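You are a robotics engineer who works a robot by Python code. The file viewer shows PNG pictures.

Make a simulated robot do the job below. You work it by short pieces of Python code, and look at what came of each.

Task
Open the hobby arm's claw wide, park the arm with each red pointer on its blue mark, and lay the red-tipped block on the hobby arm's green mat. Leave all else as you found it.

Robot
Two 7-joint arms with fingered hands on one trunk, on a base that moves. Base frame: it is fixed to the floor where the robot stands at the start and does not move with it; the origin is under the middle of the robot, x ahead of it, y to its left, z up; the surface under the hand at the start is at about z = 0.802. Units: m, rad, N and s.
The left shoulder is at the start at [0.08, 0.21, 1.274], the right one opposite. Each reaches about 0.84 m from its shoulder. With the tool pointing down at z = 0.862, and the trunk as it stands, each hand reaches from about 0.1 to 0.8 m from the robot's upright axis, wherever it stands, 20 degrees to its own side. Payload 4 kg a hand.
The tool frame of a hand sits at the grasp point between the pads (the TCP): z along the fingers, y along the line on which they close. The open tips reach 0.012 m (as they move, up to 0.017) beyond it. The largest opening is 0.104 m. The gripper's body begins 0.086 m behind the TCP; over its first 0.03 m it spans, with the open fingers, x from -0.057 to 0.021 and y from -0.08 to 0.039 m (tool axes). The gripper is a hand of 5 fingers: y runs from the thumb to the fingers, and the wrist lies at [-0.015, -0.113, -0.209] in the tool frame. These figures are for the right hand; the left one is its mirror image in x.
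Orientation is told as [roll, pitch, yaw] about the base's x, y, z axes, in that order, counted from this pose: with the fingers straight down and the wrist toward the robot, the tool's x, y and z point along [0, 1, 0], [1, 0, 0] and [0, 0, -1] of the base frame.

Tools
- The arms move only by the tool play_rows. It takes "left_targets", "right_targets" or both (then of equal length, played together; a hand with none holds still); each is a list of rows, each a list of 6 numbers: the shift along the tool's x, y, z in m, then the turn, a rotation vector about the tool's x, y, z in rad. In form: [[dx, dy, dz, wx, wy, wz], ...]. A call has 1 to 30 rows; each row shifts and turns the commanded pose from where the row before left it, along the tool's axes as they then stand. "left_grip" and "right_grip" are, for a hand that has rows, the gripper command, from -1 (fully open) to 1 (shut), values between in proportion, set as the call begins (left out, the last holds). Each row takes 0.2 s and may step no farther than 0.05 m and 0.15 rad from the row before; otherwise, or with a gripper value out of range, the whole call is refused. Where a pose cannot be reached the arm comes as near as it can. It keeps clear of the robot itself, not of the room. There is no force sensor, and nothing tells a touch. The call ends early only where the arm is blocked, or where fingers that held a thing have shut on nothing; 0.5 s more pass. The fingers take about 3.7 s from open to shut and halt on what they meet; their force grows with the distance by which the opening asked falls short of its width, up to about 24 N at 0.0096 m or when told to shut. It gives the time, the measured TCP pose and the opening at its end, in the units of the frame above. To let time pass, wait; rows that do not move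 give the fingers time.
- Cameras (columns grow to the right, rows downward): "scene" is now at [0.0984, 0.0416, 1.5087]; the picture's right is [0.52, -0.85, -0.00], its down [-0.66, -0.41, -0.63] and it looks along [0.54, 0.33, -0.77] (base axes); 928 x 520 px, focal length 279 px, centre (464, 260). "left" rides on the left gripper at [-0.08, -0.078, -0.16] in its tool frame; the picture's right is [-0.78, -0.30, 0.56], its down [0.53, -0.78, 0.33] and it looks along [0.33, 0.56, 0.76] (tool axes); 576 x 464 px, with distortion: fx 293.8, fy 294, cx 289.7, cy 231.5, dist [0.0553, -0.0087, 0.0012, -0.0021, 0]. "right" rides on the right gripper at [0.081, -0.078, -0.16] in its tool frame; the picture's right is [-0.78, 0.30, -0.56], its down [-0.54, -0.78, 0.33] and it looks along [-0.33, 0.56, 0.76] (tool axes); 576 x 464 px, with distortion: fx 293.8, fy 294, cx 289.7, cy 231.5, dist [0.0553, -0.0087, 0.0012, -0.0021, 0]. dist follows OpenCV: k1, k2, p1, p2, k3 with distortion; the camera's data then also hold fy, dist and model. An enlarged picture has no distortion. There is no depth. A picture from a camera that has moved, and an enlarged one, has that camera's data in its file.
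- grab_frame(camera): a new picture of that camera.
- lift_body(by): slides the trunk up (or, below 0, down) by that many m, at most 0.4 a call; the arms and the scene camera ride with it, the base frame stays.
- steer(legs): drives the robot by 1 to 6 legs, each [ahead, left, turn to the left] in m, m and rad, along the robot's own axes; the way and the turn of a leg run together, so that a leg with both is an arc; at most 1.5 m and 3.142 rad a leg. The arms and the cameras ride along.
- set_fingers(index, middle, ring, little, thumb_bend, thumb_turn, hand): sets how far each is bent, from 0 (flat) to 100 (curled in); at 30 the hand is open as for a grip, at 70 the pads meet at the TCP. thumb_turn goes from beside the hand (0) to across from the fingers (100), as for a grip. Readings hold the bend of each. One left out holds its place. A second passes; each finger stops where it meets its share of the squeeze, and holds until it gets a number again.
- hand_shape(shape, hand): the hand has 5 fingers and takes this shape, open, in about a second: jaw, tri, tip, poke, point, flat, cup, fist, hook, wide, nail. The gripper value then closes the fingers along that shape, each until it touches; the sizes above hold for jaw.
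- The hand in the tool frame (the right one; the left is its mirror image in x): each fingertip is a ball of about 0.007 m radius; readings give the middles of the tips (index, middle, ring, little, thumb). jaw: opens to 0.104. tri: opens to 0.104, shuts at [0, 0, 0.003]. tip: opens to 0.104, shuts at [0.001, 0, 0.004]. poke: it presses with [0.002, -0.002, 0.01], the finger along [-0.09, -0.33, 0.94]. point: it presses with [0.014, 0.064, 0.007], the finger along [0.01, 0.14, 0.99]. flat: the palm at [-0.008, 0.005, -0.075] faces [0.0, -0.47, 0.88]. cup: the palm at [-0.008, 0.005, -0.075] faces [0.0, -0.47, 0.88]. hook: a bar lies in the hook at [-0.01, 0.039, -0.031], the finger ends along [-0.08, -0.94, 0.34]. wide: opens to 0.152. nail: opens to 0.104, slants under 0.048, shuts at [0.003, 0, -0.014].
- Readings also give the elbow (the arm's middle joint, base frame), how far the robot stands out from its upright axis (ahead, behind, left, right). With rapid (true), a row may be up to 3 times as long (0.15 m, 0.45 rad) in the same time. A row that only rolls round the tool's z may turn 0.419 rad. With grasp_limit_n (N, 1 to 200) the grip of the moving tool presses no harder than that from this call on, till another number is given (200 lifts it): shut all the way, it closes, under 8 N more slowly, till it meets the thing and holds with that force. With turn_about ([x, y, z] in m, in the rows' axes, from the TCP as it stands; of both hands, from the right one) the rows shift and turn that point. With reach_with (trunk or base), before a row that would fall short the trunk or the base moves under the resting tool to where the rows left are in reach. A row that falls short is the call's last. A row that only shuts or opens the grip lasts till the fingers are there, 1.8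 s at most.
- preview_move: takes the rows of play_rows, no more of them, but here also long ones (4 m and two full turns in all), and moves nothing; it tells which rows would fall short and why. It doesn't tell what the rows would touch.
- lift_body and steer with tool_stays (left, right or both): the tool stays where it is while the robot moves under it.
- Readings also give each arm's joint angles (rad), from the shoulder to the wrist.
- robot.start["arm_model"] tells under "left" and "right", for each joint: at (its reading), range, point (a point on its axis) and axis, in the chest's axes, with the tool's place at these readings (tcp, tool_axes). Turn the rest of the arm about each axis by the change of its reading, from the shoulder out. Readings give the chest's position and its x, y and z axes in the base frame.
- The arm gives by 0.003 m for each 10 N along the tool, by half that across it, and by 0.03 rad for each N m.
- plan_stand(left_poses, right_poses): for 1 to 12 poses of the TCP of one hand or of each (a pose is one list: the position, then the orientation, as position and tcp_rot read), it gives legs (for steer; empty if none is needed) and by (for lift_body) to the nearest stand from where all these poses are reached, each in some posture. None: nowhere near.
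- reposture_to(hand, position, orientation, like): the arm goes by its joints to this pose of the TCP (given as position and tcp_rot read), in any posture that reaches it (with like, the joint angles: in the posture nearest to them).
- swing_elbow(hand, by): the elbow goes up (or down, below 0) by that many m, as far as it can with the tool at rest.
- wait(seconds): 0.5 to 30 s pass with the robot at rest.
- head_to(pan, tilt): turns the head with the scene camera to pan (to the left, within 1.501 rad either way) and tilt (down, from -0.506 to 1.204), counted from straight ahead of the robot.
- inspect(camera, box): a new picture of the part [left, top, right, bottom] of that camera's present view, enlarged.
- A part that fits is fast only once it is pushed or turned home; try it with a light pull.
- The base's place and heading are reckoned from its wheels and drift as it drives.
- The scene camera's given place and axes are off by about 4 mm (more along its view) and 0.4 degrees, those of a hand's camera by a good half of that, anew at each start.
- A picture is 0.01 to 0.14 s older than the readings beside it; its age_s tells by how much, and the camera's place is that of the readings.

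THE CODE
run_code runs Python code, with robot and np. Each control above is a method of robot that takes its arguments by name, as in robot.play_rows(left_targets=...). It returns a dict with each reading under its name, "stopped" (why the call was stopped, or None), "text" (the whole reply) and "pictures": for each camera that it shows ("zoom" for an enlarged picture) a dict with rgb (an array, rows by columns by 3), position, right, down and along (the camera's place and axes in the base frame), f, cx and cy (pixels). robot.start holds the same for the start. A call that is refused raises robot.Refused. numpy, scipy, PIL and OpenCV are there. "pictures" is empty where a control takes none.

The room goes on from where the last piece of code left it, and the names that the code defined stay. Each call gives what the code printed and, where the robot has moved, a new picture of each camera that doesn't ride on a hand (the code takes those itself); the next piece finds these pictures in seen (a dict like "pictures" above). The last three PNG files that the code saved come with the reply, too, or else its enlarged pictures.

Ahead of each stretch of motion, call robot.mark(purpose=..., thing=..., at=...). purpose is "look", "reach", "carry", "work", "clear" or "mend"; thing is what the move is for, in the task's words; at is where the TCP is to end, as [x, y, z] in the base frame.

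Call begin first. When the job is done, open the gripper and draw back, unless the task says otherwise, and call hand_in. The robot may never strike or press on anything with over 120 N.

Request:
begin()

```text
The code runs in /workdir/runs/start0.
t: 0.0
left_position: [0.3037, 0.338, 1.0114]
left_tcp_rot: [-0.001, 0.003, -0.001]
left_width: 0.1038
left_shape: jaw
left_bend: [30.0, 30.0, 30.0, 30.0, 30.0, 97.0]
left_fingertips: [[-0.0052, 0.058, 0.0036], [0.0103, 0.0589, 0.0036], [0.0275, 0.06, -0.0004], [0.0437, 0.0572, -0.0194], [0.0003, -0.0588, 0.003]]
left_joint angles: [0.616, 0.099, 0.318, 2.379, 0.529, -2.0, -0.597]
left_elbow: [0.0925, 0.2112, 0.9726]
right_position: [0.4914, -0.044, 1.005]
right_tcp_rot: [-0.001, 0.002, -0.001]
right_width: 0.1036
right_shape: jaw
right_bend: [30.0, 30.0, 30.0, 30.0, 30.0, 97.0]
right_fingertips: [[0.0069, 0.0585, 0.0035], [-0.011, 0.0585, 0.004], [-0.028, 0.0592, -0.0002], [-0.0427, 0.0563, -0.0186], [0.0008, -0.0591, 0.0023]]
right_joint angles: [-0.572, 0.492, 0.127, 1.817, -0.323, -1.695, 0.3]
right_elbow: [0.1808, -0.1414, 0.9989]
trunk travel left (down, up): [-0.649, 0.191]
robot x, y, heading: [0.0022, -0.0025, 0.0]
stands out: [0.568, 0.27, 0.402, 0.298]
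chest position: [0.002, 0.0013, 1.2736]
chest axes: [[1.0, 0.0, -0.0018], [0.0, 1.0, -0.0007], [0.0018, 0.0007, 1.0]]
head pan, tilt: [0.552, 0.883]
at 0 s; pictures: scene
```

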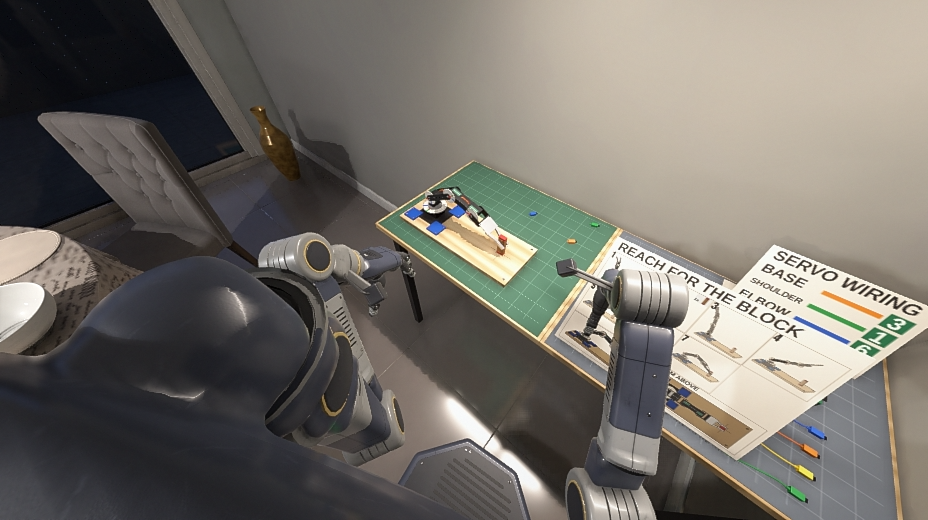

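```python
print(robot.start.keys())
r=robot.inspect(camera="scene", box=[390,160,560,300])
print(r['text'])
from PIL import Image
Image.fromarray(r['pictures']['zoom']['rgb']).save('z1.png')
print({k:v for k,v in r['pictures']['zoom'].items() if k!='rgb'}, r['pictures']['zoom']['rgb'].shape)
r=robot.inspect(camera="scene", box=[540,220,928,520])
Image.fromarray(r['pictures']['zoom']['rgb']).save('z2.png')
print(robot.start['arm_model'])
```

```text
dict_keys(['stopped', 'text', 't', 'left_position', 'left_tcp_rot', 'left_width', 'left_shape', 'left_bend', 'left_fingertips', 'left_joint angles', 'left_elbow', 'right_position', 'right_tcp_rot', 'right_width', 'right_shape', 'right_bend', 'right_fingertips', 'right_joint angles', 'right_elbow', 'trunk travel left (down, up)', 'robot x, y, heading', 'stands out', 'chest position', 'chest axes', 'head pan, tilt', 'pictures', 'arm_model'])
3.71 times; it has an f, cx and cy of its own
{'position': array([0.0984, 0.0416, 1.5087]), 'right': array([ 5.240e-01, -8.517e-01, -3.000e-04]), 'down': array([-0.6589, -0.4051, -0.6338]), 'along': array([ 0.5397,  0.3323, -0.7735]), 'f': 1037.0, 'cx': 423.1, 'cy': 371.4, 'age_s': 0.044} (520, 928, 3)
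{'left': {'at': [0.6161, 0.10018, 0.31713, 2.37923, 0.52831, -1.99997, -0.59743], 'range': [[-1.8675, 1.8675], [-1.15192, 2.16421], [-2.56563, 2.56563], [0.03491, 2.56563], [-2.86234, 2.86234], [-2.00713, 2.00713], [-3.00197, 3.00197]], 'point': [[0.0776, 0.209, 0.0704], [0.0778, 0.2091, 0.0004], [0.0853, 0.2144, -0.0891], [0.0909, 0.2106, -0.3], [0.1146, 0.2473, -0.2122], [0.1856, 0.3515, -0.0518], [0.2279, 0.3515, -0.1076]], 'axis': [[-0.0018, -0.0007, 1.0], [0.5779, -0.8161, 0.0004], [-0.0834, -0.0585, 0.9948], [0.8023, -0.5961, 0.0322], [-0.348, -0.5108, -0.7861], [0.4484, -0.8271, 0.3389], [-0.6039, -0.0007, 0.7971]], 'slides': [False, False, False, False, False, False, False], 'tcp': [0.2996, 0.3367, -0.2608], 'tool_axes': [[0.0001, 1.0, 0.001], [1.0, -0.0001, 0.0026], [0.0026, 0.001, -1.0]]}, 'right': {'at': [-0.57282, 0.49183, 0.12776, 1.81724, -0.32306, -1.69419, 0.29985], 'range': [[-1.8675, 1.8675], [-1.15192, 2.16421], [-2.56563, 2.56563], [0.03491, 2.56563], [-2.86234, 2.86234], [-2.00713, 2.00713], [-3.00197, 3.00197]], 'point': [[0.0776, -0.211, 0.0701], [0.0778, -0.2109, 0.0001], [0.1136, -0.1878, -0.0792], [0.1812, -0.1412, -0.2735], [0.235, -0.1199, -0.1943], [0.374, -0.0602, -0.0575], [0.4163, -0.0601, -0.1133]], 'axis': [[0.0018, 0.0007, -1.0], [0.542, -0.8403, 0.0004], [0.3985, 0.2566, -0.8805], [0.4434, -0.8943, -0.06], [0.6814, 0.2928, 0.6708], [0.2355, -0.9555, 0.1778], [0.6038, 0.0005, -0.7971]], 'slides': [False, False, False, False, False, False, False], 'tcp': [0.488, -0.045, -0.2664], 'tool_axes': [[-0.0001, 1.0, 0.0006], [1.0, 0.0001, 0.0025], [0.0025, 0.0006, -1.0]]}}
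at 0 s; pictures: z1.png, z2.png
```

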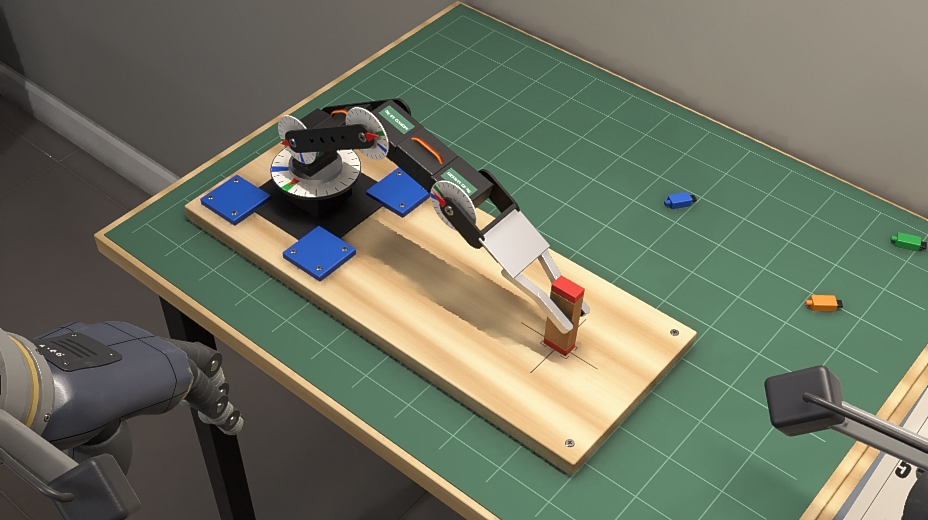

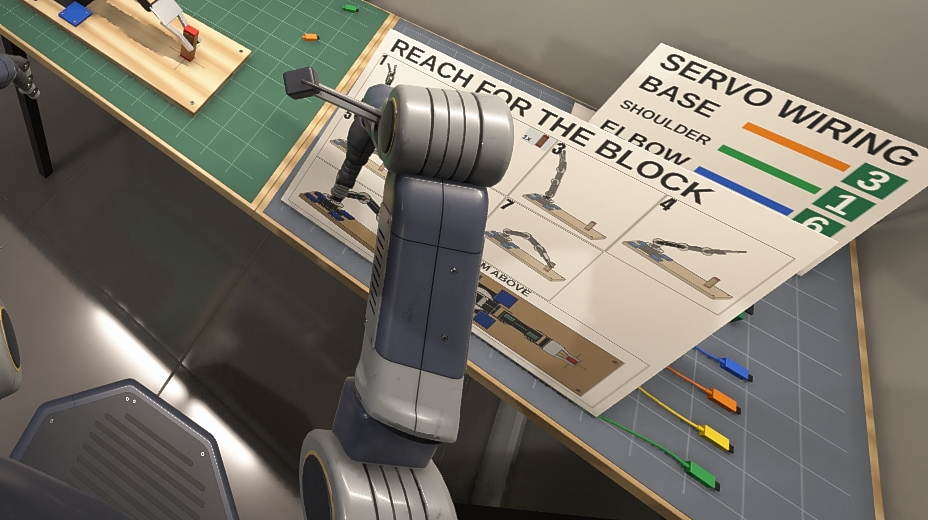

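```python
def zoom(cam, box, name):
    r=robot.inspect(camera=cam, box=box)
    p=r['pictures']['zoom']; Image.fromarray(p['rgb']).save(name); return p
def grab(cam,name):
    r=robot.grab_frame(camera=cam); p=r['pictures'][cam]; Image.fromarray(p['rgb']).save(name); return p
S0=robot.start['pictures']['scene']
za=zoom('scene',[412,178,482,218],'z1.png')
zb=zoom('scene',[455,205,535,262],'z2.png')
L0=grab('left','l.png');R0=grab('right','r.png')
im=Image.new('RGB',(1152,464)); im.paste(Image.fromarray(L0['rgb']),(0,0)); im.paste(Image.fromarray(R0['rgb']),(576,0)); im.save('lr.png')
import os; os.remove('l.png'); os.remove('r.png')
for p in (za,zb,L0,R0): print({k:v for k,v in p.items() if k!='rgb'})
```

```text
{'position': array([0.0984, 0.0416, 1.5087]), 'right': array([ 5.240e-01, -8.517e-01, -3.000e-04]), 'down': array([-0.6589, -0.4051, -0.6338]), 'along': array([ 0.5397,  0.3323, -0.7735]), 'f': 3629.6, 'cx': 685.0, 'cy': 1066.0, 'age_s': 0.044}
{'position': array([0.0984, 0.0416, 1.5087]), 'right': array([ 5.240e-01, -8.517e-01, -3.000e-04]), 'down': array([-0.6589, -0.4051, -0.6338]), 'along': array([ 0.5397,  0.3323, -0.7735]), 'f': 2547.1, 'cx': 181.2, 'cy': 501.8, 'age_s': 0.044}
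{'position': array([0.2253, 0.2586, 1.1716]), 'right': array([-0.2961, -0.777 , -0.5555]), 'down': array([-0.7776,  0.5338, -0.3323]), 'along': array([ 0.5547,  0.3336, -0.7622]), 'f': 293.8, 'cx': 289.7, 'cy': 231.5, 'fy': 294.0, 'dist': array([ 0.0553, -0.0087,  0.0012, -0.0021,  0.    ]), 'model': 'radial', 'age_s': 0.032}
{'position': array([0.4131, 0.0365, 1.1647]), 'right': array([ 0.2963, -0.7762,  0.5565]), 'down': array([-0.778 , -0.5342, -0.3308]), 'along': array([ 0.5541, -0.3349, -0.7621]), 'f': 293.8, 'cx': 289.7, 'cy': 231.5, 'fy': 294.0, 'dist': array([ 0.0553, -0.0087,  0.0012, -0.0021,  0.    ]), 'model': 'radial', 'age_s': 0.035}
at 0 s; pictures: z1.png, z2.png, lr.png
```

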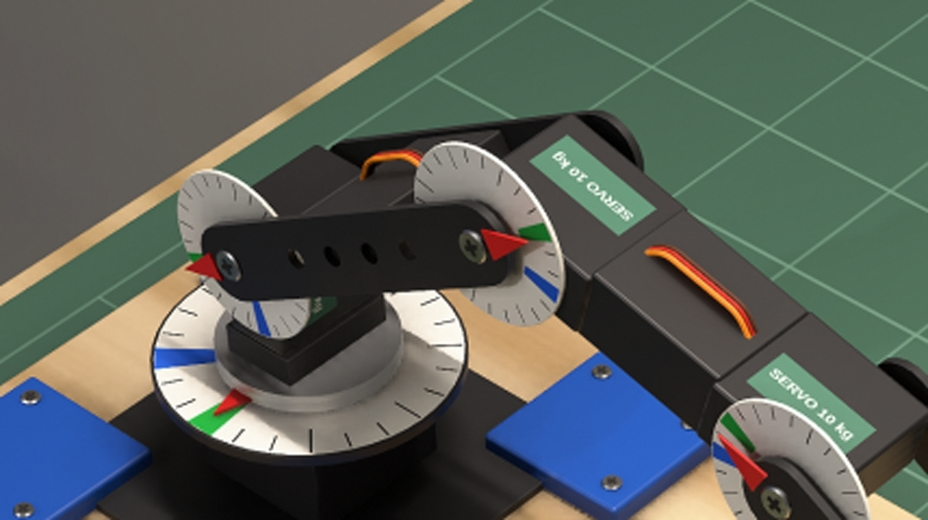

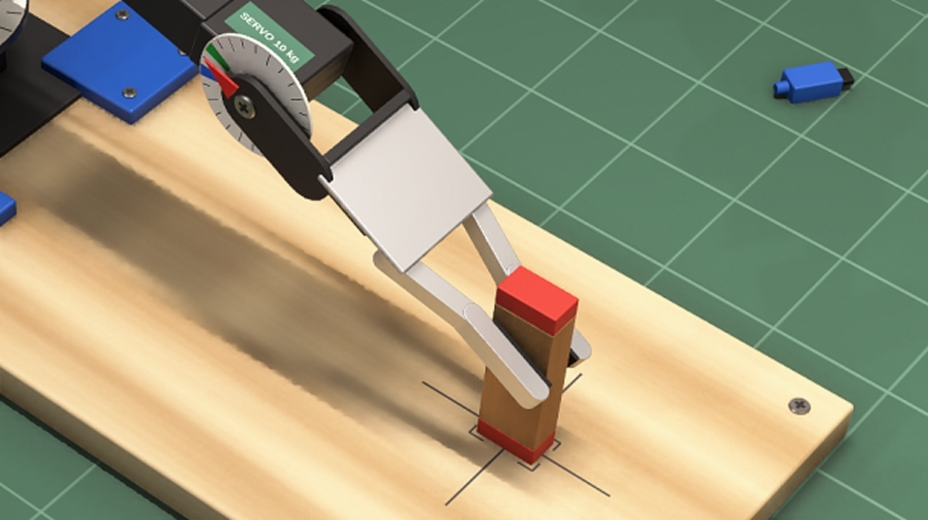

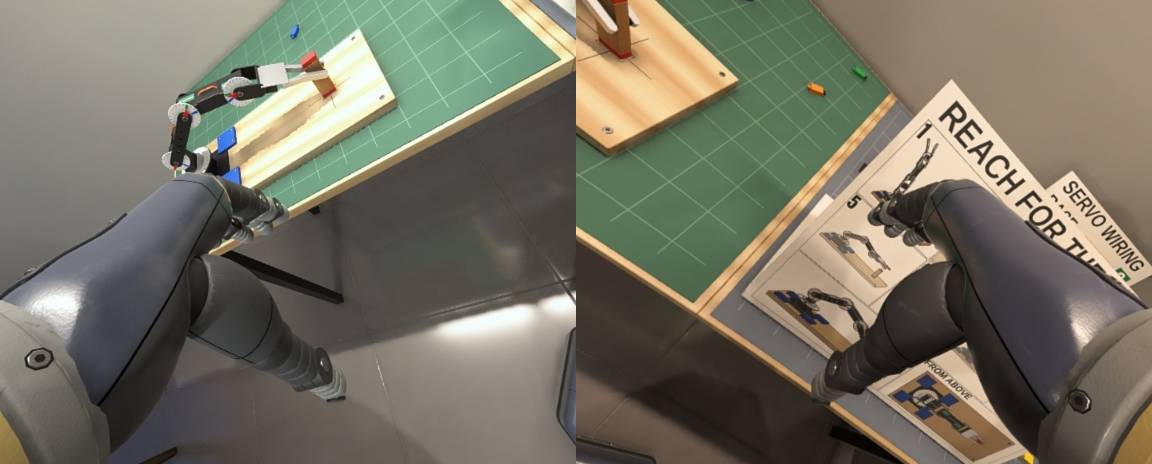

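```python
zl1=zoom('left',[155,85,245,185],'z1.png')
zl2=zoom('left',[215,35,345,115],'z2.png')
zr=zoom('right',[150,70,576,464],'z3.png')
for p in (zl1,zl2): print({k:v for k,v in p.items() if k!='rgb'},p['rgb'].shape)
```

```text
{'position': array([0.2253, 0.2586, 1.1716]), 'right': array([-0.2961, -0.777 , -0.5555]), 'down': array([-0.7776,  0.5338, -0.3323]), 'along': array([ 0.5547,  0.3336, -0.7622]), 'f': 1372.3, 'cx': 700.6, 'cy': 675.3, 'age_s': 0.032} (461, 576, 3)
{'position': array([0.2253, 0.2586, 1.1716]), 'right': array([-0.2961, -0.777 , -0.5555]), 'down': array([-0.7776,  0.5338, -0.3323]), 'along': array([ 0.5547,  0.3336, -0.7622]), 'f': 1314.6, 'cx': 329.9, 'cy': 918.6, 'age_s': 0.032} (461, 576, 3)
at 0 s; pictures: z1.png, z2.png, z3.png
```

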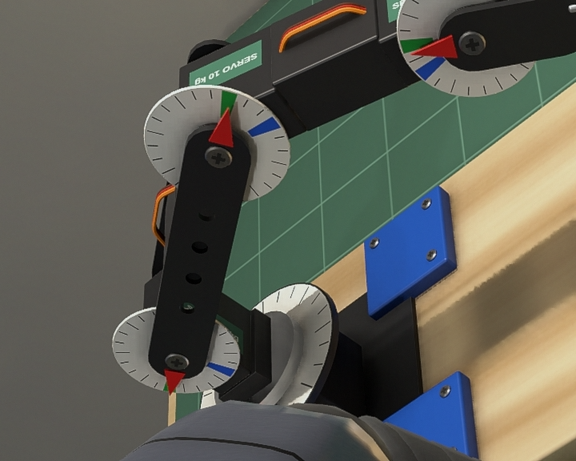

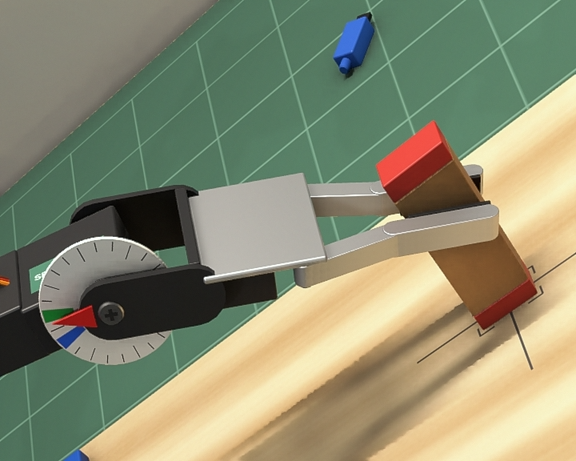

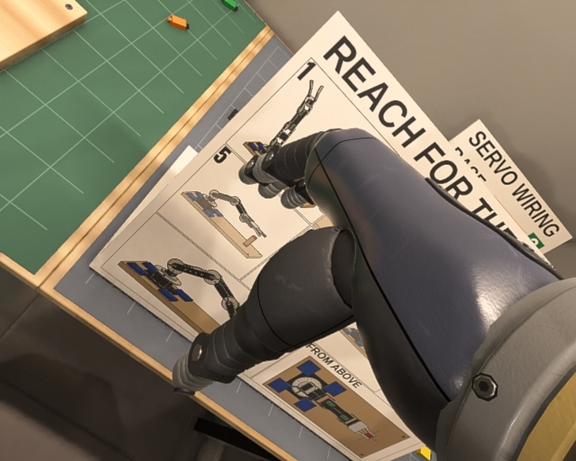

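```python
import cv2
np.set_printoptions(precision=4,suppress=True,linewidth=150)
def ray(p,uv):
    u,v=uv
    if 'dist' in p and p.get('dist') is not None:
        K=np.array([[p['f'],0,p['cx']],[0,p.get('fy',p['f']),p['cy']],[0,0,1.]])
        x,y=cv2.undistortPoints(np.array([[[u,v]]],float),K,np.array(p['dist'],float))[0,0]
    else:
        x=(u-p['cx'])/p['f'];y=(v-p['cy'])/p['f']
    d=np.array(p['along'])+x*np.array(p['right'])+y*np.array(p['down'])
    return np.array(p['position']),d/np.linalg.norm(d)
def proj(p,X):
    X=np.atleast_2d(X)-np.array(p['position'])
    c=np.stack([X@np.array(p['right']),X@np.array(p['down']),X@np.array(p['along'])],1)
    if p.get('dist') is not None:
        K=np.array([[p['f'],0,p['cx']],[0,p.get('fy',p['f']),p['cy']],[0,0,1.]])
        return cv2.projectPoints(c,np.zeros(3),np.zeros(3),K,np.array(p['dist'],float))[0][:,0]
    return np.stack([p['cx']+p['f']*c[:,0]/c[:,2],p['cy']+p['f']*c[:,1]/c[:,2]],1)
def tri(*obs):
    A=np.zeros((3,3));b=np.zeros(3);rs=[]
    for p,uv in obs:
        o,d=ray(p,uv);M=np.eye(3)-np.outer(d,d);A+=M;b+=M@o;rs.append((o,M))
    X=np.linalg.solve(A,b)
    return X,[round(float(np.linalg.norm(M@(X-o))),4) for o,M in rs]
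def onz(p,uv,z):
    o,d=ray(p,uv);return o+d*(z-o[2])/d[2]
def onplane(p,uv,P,n):
    o,d=ray(p,uv);return o+d*((P-o)@n)/(d@n)
print('sh',tri((za,(228,265)),(zl1,(177,362))))
print('el',tri((za,(472,246)),(zl1,(219,156))))
print('wr',tri((za,(774,502)),(zl1,(472,43))),tri((zb,(243,105)),(zl2,(111,314))))
print('plate near front',tri((zb,(404,270)),(zl2,(325,259))))
print('plate far front',tri((zb,(492,195)),(zl2,(304,174))))
print('plate near back',tri((zb,(320,177)),(zl2,(205,279))))
print('block top',tri((zb,(497,286)),(zl2,(376,168))),tri((zb,(521,265)),(zl2,(379,162))),tri((zb,(579,299)),(zl2,(435,121))),tri((zb,(555,320)),(zl2,(440,145))))
print('block top2',tri((zb,(497,286)),(zl2,(385,186))))
print('block bottom',tri((zb,(477,431)),(zl2,(482,330))),tri((zb,(533,464)),(zl2,(537,291))))
zs=zoom('scene',[370,150,640,350],'z1.png')
zl=zoom('left',[150,0,430,260],'z2.png')
zr=zoom('right',[0,0,200,170],'z3.png')
```

```text
sh (array([0.6714, 0.5289, 0.9219]), [0.0021, 0.0021])
el (array([0.6584, 0.4436, 0.9716]), [0.0014, 0.0014])
wr (array([0.6429, 0.3528, 0.9474]), [0.0, 0.0]) (array([0.6437, 0.3534, 0.9469]), [0.0002, 0.0002])
plate near front (array([0.6364, 0.2878, 0.913 ]), [0.001, 0.001])
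plate far front (array([0.682 , 0.2791, 0.9139]), [0.001, 0.001])
plate near back (array([0.6386, 0.3216, 0.9356]), [0.0007, 0.0007])
block top (array([0.64  , 0.2573, 0.921 ]), [0.0027, 0.0027]) (array([0.6601, 0.2568, 0.9113]), [0.0009, 0.0009]) (array([0.6588, 0.2349, 0.9089]), [0.0014, 0.0014]) (array([0.6472, 0.2379, 0.9082]), [0.0017, 0.0017])
block top2 (array([0.6481, 0.2594, 0.9106]), [0.001, 0.001])
block bottom (array([0.6473, 0.2596, 0.8405]), [0.002, 0.002]) (array([0.6446, 0.2364, 0.84  ]), [0.0021, 0.0021])
at 0 s; pictures: z1.png, z2.png, z3.png
```

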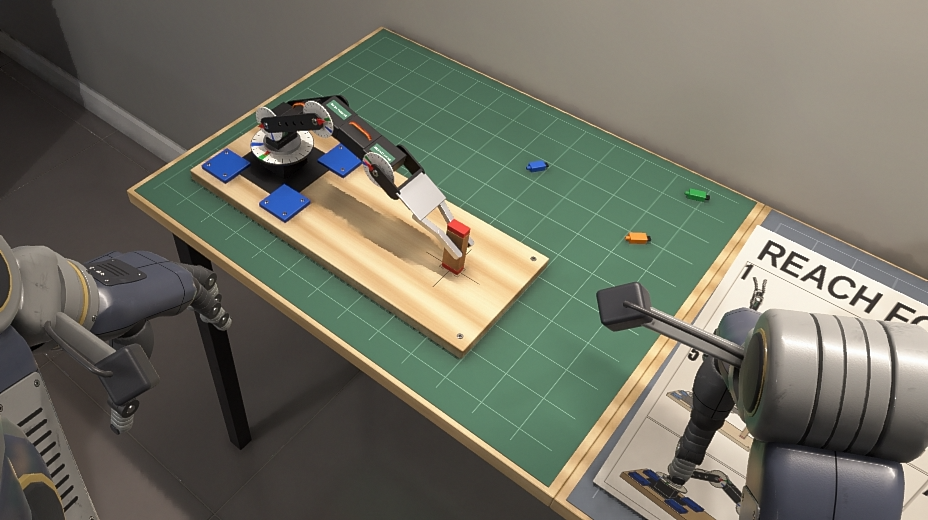

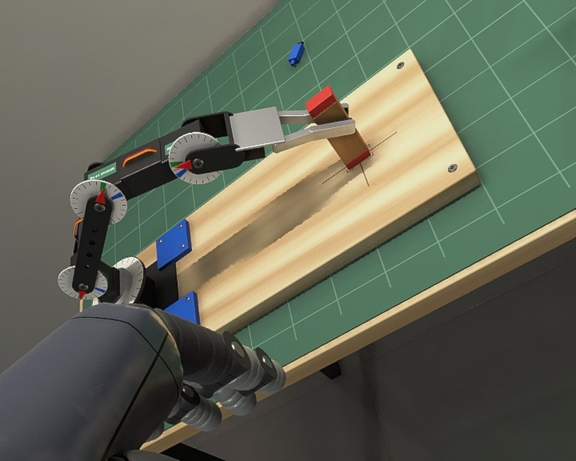

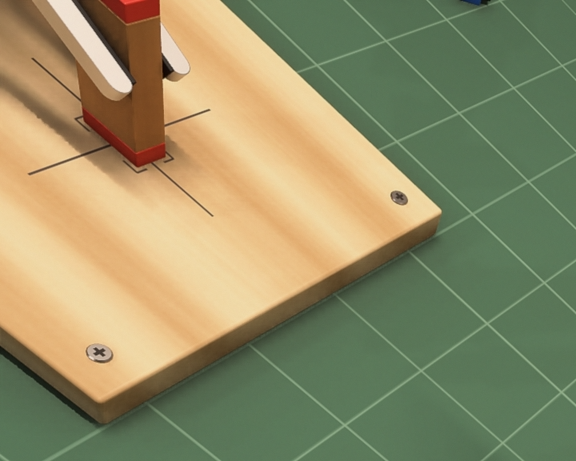

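```python
print('screw near',tri((zs,(460,336)),(zl,(452,168)),(zr,(99,353))), tri((zl,(452,168)),(zr,(99,353))),tri((zs,(460,336)),(zr,(99,353))))
print('screw far',tri((zb,(799,405)),(zl,(400.5,65.5)),(zr,(399,198))), tri((zl,(400.5,65.5)),(zr,(399,198))))
print('blk',tri((zb,(533,464)),(zl2,(537,291)),(zr,(137,167))),tri((zl2,(537,291)),(zr,(137,167))))
print('blk2',tri((zb,(477,431)),(zl2,(482,330)),(zr,(84,121))),tri((zl2,(482,330)),(zr,(84,121))))
print('cross near',tri((zb,(446,505)),(zl2,(532,369)),(zr,(29,174))),tri((zl2,(532,369)),(zr,(29,174))))
print('cross back',tri((zb,(423,382)),(zl2,(417,363)),(zr,(32,58))),tri((zl2,(417,363)),(zr,(32,58))))
z4=zoom('scene',[415,180,460,215],'z1.png')
z5=zoom('scene',[475,215,520,260],'z2.png')
z6=zoom('scene',[650,290,850,450],'z3.png')
```

```text
screw near (array([0.5847, 0.1931, 0.8196]), [0.0072, 0.0043, 0.0043]) (array([0.5887, 0.191 , 0.8192]), [0.0021, 0.0021]) (array([0.6059, 0.2061, 0.78  ]), [0.0007, 0.0007])
screw far (array([0.7386, 0.1667, 0.8227]), [0.0069, 0.0034, 0.0057]) (array([0.748 , 0.1648, 0.8182]), [0.0021, 0.0021])
blk (array([0.6658, 0.237 , 0.8203]), [0.007, 0.0041, 0.0046]) (array([0.6711, 0.2354, 0.8189]), [0.0021, 0.0021])
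blk2 (array([0.6709, 0.2615, 0.8185]), [0.0073, 0.0043, 0.0046]) (array([0.6762, 0.26  , 0.8173]), [0.0022, 0.0022])
cross near (array([0.6348, 0.255 , 0.8183]), [0.0073, 0.0043, 0.0044]) (array([0.6393, 0.2532, 0.8177]), [0.0019, 0.0019])
cross back (array([0.6821, 0.2894, 0.818 ]), [0.0074, 0.0042, 0.0046]) (array([0.6874, 0.288 , 0.817 ]), [0.002, 0.002])
at 0 s; pictures: z1.png, z2.png, z3.png
```

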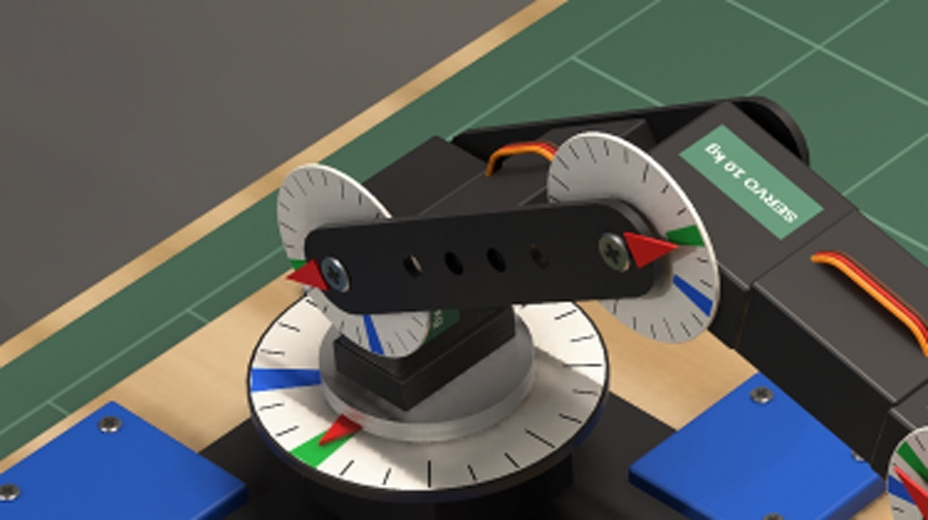

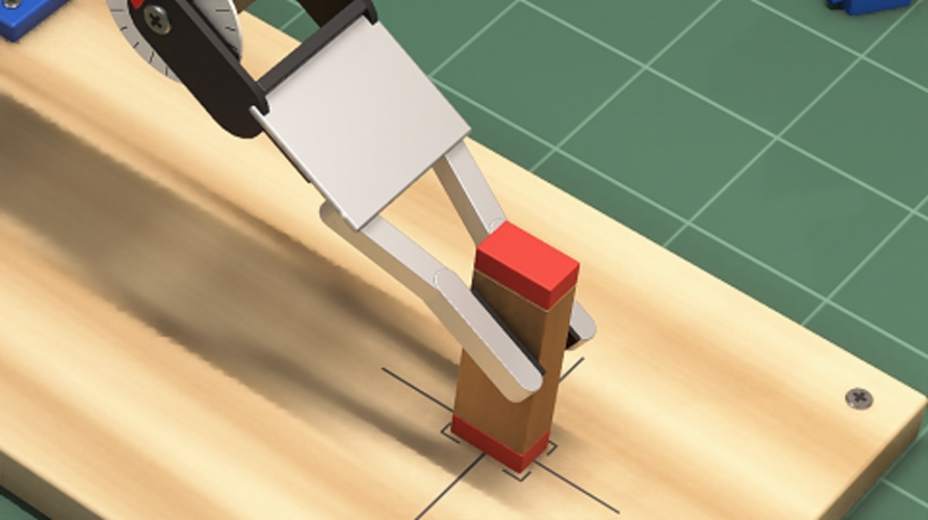

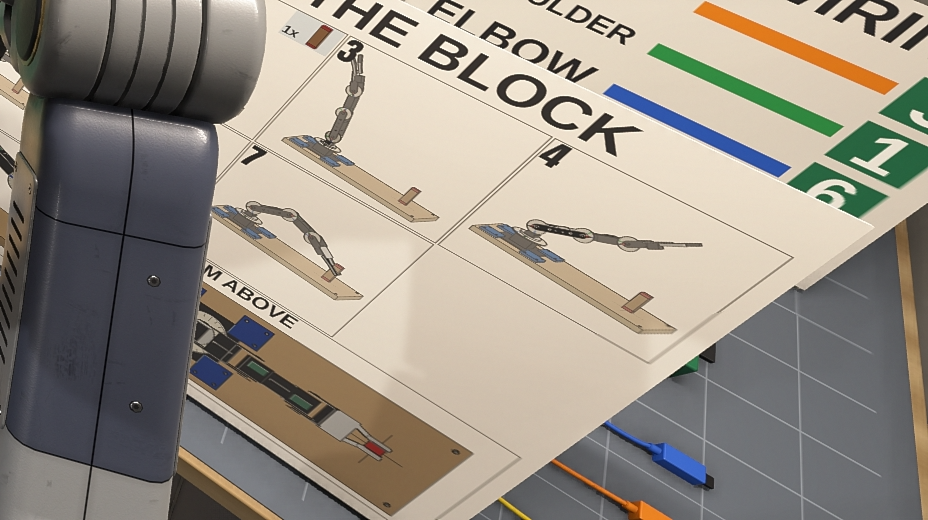

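```python
from scipy.optimize import least_squares
from scipy.spatial.transform import Rotation as Rot
for p in (S0,za,zb,zs,z4,z5): p['cam']='scene';p['ep']=0
for p in (L0,zl1,zl2,zl): p['cam']='left';p['ep']=0
for p in (R0,zr): p['cam']='right';p['ep']=0
OBS=[]
def add(name,*obs):
    for p,uv in obs: OBS.append((name,p,np.array(uv,float)))
add('sh',(za,(228,265)),(zl1,(177,362)),(z4,(334,274)))
add('el',(za,(472,246)),(zl1,(219,156)),(z4,(614,251)))
add('wr',(za,(774,502)),(zl1,(472,43)),(zb,(243,105)),(zl2,(111,314)))
add('pnf',(zb,(404,270)),(zl2,(325,259)))
add('pff',(zb,(492,195)),(zl2,(304,174)))
add('pnb',(zb,(320,177)),(zl2,(205,279)))
add('bt_nb',(zb,(497,286)),(zl2,(385,186)))
add('bt_fb',(zb,(521,265)),(zl2,(377,164)))
add('bt_ff',(zb,(579,299)),(zl2,(435,121)))
add('bt_nf',(zb,(556,321)),(zl2,(443,143)))
add('B_sn',(zs,(460,336)),(zl,(452,168)),(zr,(99,353)))
add('B_sf',(zb,(799,405)),(zl,(400.5,65.5)),(zr,(399,198)))
add('B_bnf',(zb,(533,464)),(zl2,(537,291)),(zr,(137,167)))
add('B_bnb',(zb,(477,431)),(zl2,(482,330)),(zr,(84,121)))
add('B_cn',(zb,(446,505)),(zl2,(532,369)),(zr,(29,174)))
add('B_cb',(zb,(423,382)),(zl2,(417,363)),(zr,(32,58)))
add('B_cfr',(zb,(610,496)),(zl,(397,132)),(zr,(213,216)))
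add('B_cfar',(zb,(582,374)),(zr,(210,110)))
add('blue1',(za,(601,372)),(zl1,(427,204)))
add('blue2',(za,(612,483)),(zl1,(431,256)))
CAL={c:np.zeros(6) for c in ('scene','left','right')}
EP={0:np.zeros(3)}
def corr(p,cal=None,ep=None):
    cal=CAL if cal is None else cal; ep=EP if ep is None else ep
    c=cal[p['cam']]
    Rm=np.stack([p['right'],p['down'],p['along']],1)
    pos=np.array(p['position'])+Rm@c[:3]
    Rm=Rm@Rot.from_rotvec(c[3:]).as_matrix()
    e=ep.get(p['ep'],np.zeros(3)); Rz=Rot.from_rotvec([0,0,e[2]]).as_matrix()
    pos=Rz@pos+np.array([e[0],e[1],0]);Rm=Rz@Rm
    q=dict(p);q.update(position=pos,right=Rm[:,0],down=Rm[:,1],along=Rm[:,2]);return q
SIG={'scene':np.array([.003,.003,.006,.006,.006,.006]),'left':np.array([.002,.002,.003,.004,.004,.004]),'right':np.array([.002,.002,.003,.004,.004,.004])}
def ba0():
    names=sorted({o[0] for o in OBS})
    X0=[tri(*[(p,uv) for n,p,uv in OBS if n==m])[0] for m in names]
    def un(x):
        cal={c:x[6*i:6*i+6] for i,c in enumerate(('scene','left','right'))}
        return cal,x[18],dict(zip(names,x[19:].reshape(-1,3)))
    def f(x):
        cal,zb_,P=un(x);r=[];cache={}
        for n,p,uv in OBS:
            if id(p) not in cache: cache[id(p)]=corr(p,cal)
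            r+=list((proj(cache[id(p)],P[n])[0]-uv)/p['f']/0.0008)
        for c in cal: r+=list(cal[c]/SIG[c])
        for n in names:
            if n.startswith('B_'): r.append((P[n][2]-zb_)/0.0005)
        return np.array(r)
    s=least_squares(f,np.r_[np.zeros(18),0.82,np.ravel(X0)],loss='soft_l1',x_scale=0.01)
    cal,zb_,P=un(s.x)
    for i,(n,p,uv) in enumerate(OBS):
        e=s.fun[2*i:2*i+2]
        if np.linalg.norm(e)>2: print('res',n,p['cam'],e)
    return cal,zb_,P
cal,zb_,P0=ba0()
print(cal,zb_)
for n in P0: print(n,P0[n])
```

```text
res blue1 scene [ 2.8591 43.2461]
{'scene': array([ 0.002 , -0.0009,  0.0001,  0.0042,  0.0077, -0.    ]), 'left': array([ 0.0011,  0.001 ,  0.    , -0.0001,  0.0004,  0.0023]), 'right': array([-0.0001, -0.0009, -0.0013,  0.0013, -0.0021,  0.0001])} 0.819656047899806
B_bnb [0.6732 0.2599 0.8194]
B_bnf [0.6688 0.2358 0.82  ]
B_cb [0.6841 0.2877 0.8194]
B_cfar [0.7181 0.2396 0.8197]
B_cfr [0.6705 0.206  0.8196]
B_cn [0.6367 0.2534 0.8195]
B_sf [0.7451 0.1654 0.8197]
B_sn [0.587  0.1917 0.8199]
blue1 [0.696  0.4216 0.8827]
blue2 [0.7572 0.4601 0.8245]
bt_fb [0.6854 0.2574 0.8946]
bt_ff [0.6818 0.2338 0.8938]
bt_nb [0.6717 0.2594 0.8947]
bt_nf [0.6688 0.236  0.8936]
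el [0.6852 0.4532 0.9568]
pff [0.7076 0.2801 0.898 ]
pnb [0.664  0.3252 0.9194]
pnf [0.6611 0.2895 0.896 ]
sh [0.7019 0.5447 0.9024]
wr [0.6693 0.3583 0.9311]
at 0 s; pictures: none, as the robot has not moved
```

```python
OBS=[o for o in OBS if o[0]!='blue1']
cal,zb_,P0=ba0(); CAL.update(cal)
Z=np.array([0,0,1.])
def ua(psi): 
    u=np.array([np.cos(psi),np.sin(psi),0]); return u,np.cross(u,Z)
psi0=np.radians(-99.5);u0,a0=ua(psi0);print(u0,a0)
def rect(p,C,e1,e2,half,n=400,half2=None):
    q=corr(p); h2=half if half2 is None else half2; m=int(n*h2/half)
    g=np.linspace(-half,half,n);g2=np.linspace(-h2,h2,m);A,B=np.meshgrid(g,-g2)
    X=C+A.reshape(-1,1)*e1+B.reshape(-1,1)*e2
    uv=proj(q,X).astype(np.float32)
    return cv2.remap(p['rgb'],uv[:,0].reshape(m,n),uv[:,1].reshape(m,n),cv2.INTER_CUBIC)
rows=[]
for pics in ((za,za,zb),(zl1,zl1,zl2)):
    rows.append(np.hstack([rect(p,P0[n]-a0*0.005,u0,Z,0.032) for p,n in zip(pics,('sh','el','wr'))]))
Image.fromarray(np.vstack(rows)).save('z1.png')
Cb=P0['sh']-a0*0.027; Cb[2]=0.865
Image.fromarray(np.hstack([rect(za,Cb,u0,-a0,0.06,500),rect(zl1,Cb,u0,-a0,0.06,500)])).save('z2.png')
th=np.radians(-33.5); d=u0*np.cos(th)+Z*np.sin(th)
C=P0['wr']-a0*0.02+d*0.07
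Image.fromarray(np.vstack([rect(p,C,d,-a0,0.10,1000,0.05) for p in (zb,zl2)])).save('z3.png')
for n in P0: print(n,P0[n], np.array([(P0[n]-P0['sh'])@u0,(P0[n]-P0['sh'])@a0]))
```

```text
[-0.165  -0.9863  0.    ] [-0.9863  0.165   0.    ]
B_bnb [0.673  0.2599 0.8197] [ 0.2869 -0.0171]
B_bnf [0.6686 0.2359 0.8203] [ 0.3113 -0.0168]
B_cb [0.684  0.2877 0.8197] [ 0.2577 -0.0234]
B_cfar [0.7179 0.2397 0.8199] [ 0.2995 -0.0648]
B_cfr [0.6703 0.206  0.8199] [ 0.3405 -0.0234]
B_cn [0.6366 0.2534 0.8198] [0.2994 0.0177]
B_sf [0.7449 0.1655 0.82  ] [ 0.3682 -0.1036]
B_sn [0.5869 0.1918 0.8201] [0.3683 0.0566]
blue2 [0.7581 0.4605 0.8239] [ 0.0751 -0.0679]
bt_fb [0.6855 0.2574 0.8945] [ 0.2873 -0.0299]
bt_ff [0.6819 0.2338 0.8938] [ 0.3112 -0.0302]
bt_nb [0.6719 0.2595 0.8947] [ 0.2875 -0.0161]
bt_nf [0.6689 0.2361 0.8936] [ 0.3111 -0.017 ]
el [0.6862 0.4538 0.9562] [0.0935 0.0018]
pff [0.7078 0.2802 0.898 ] [ 0.2612 -0.0481]
pnb [0.6643 0.3253 0.9193] [0.2238 0.0022]
pnf [0.6613 0.2895 0.8959] [ 0.2596 -0.0007]
sh [0.7035 0.5457 0.9014] [0. 0.]
wr [0.6699 0.3585 0.9308] [0.1902 0.0022]
at 0 s; pictures: z1.png, z2.png, z3.png
```

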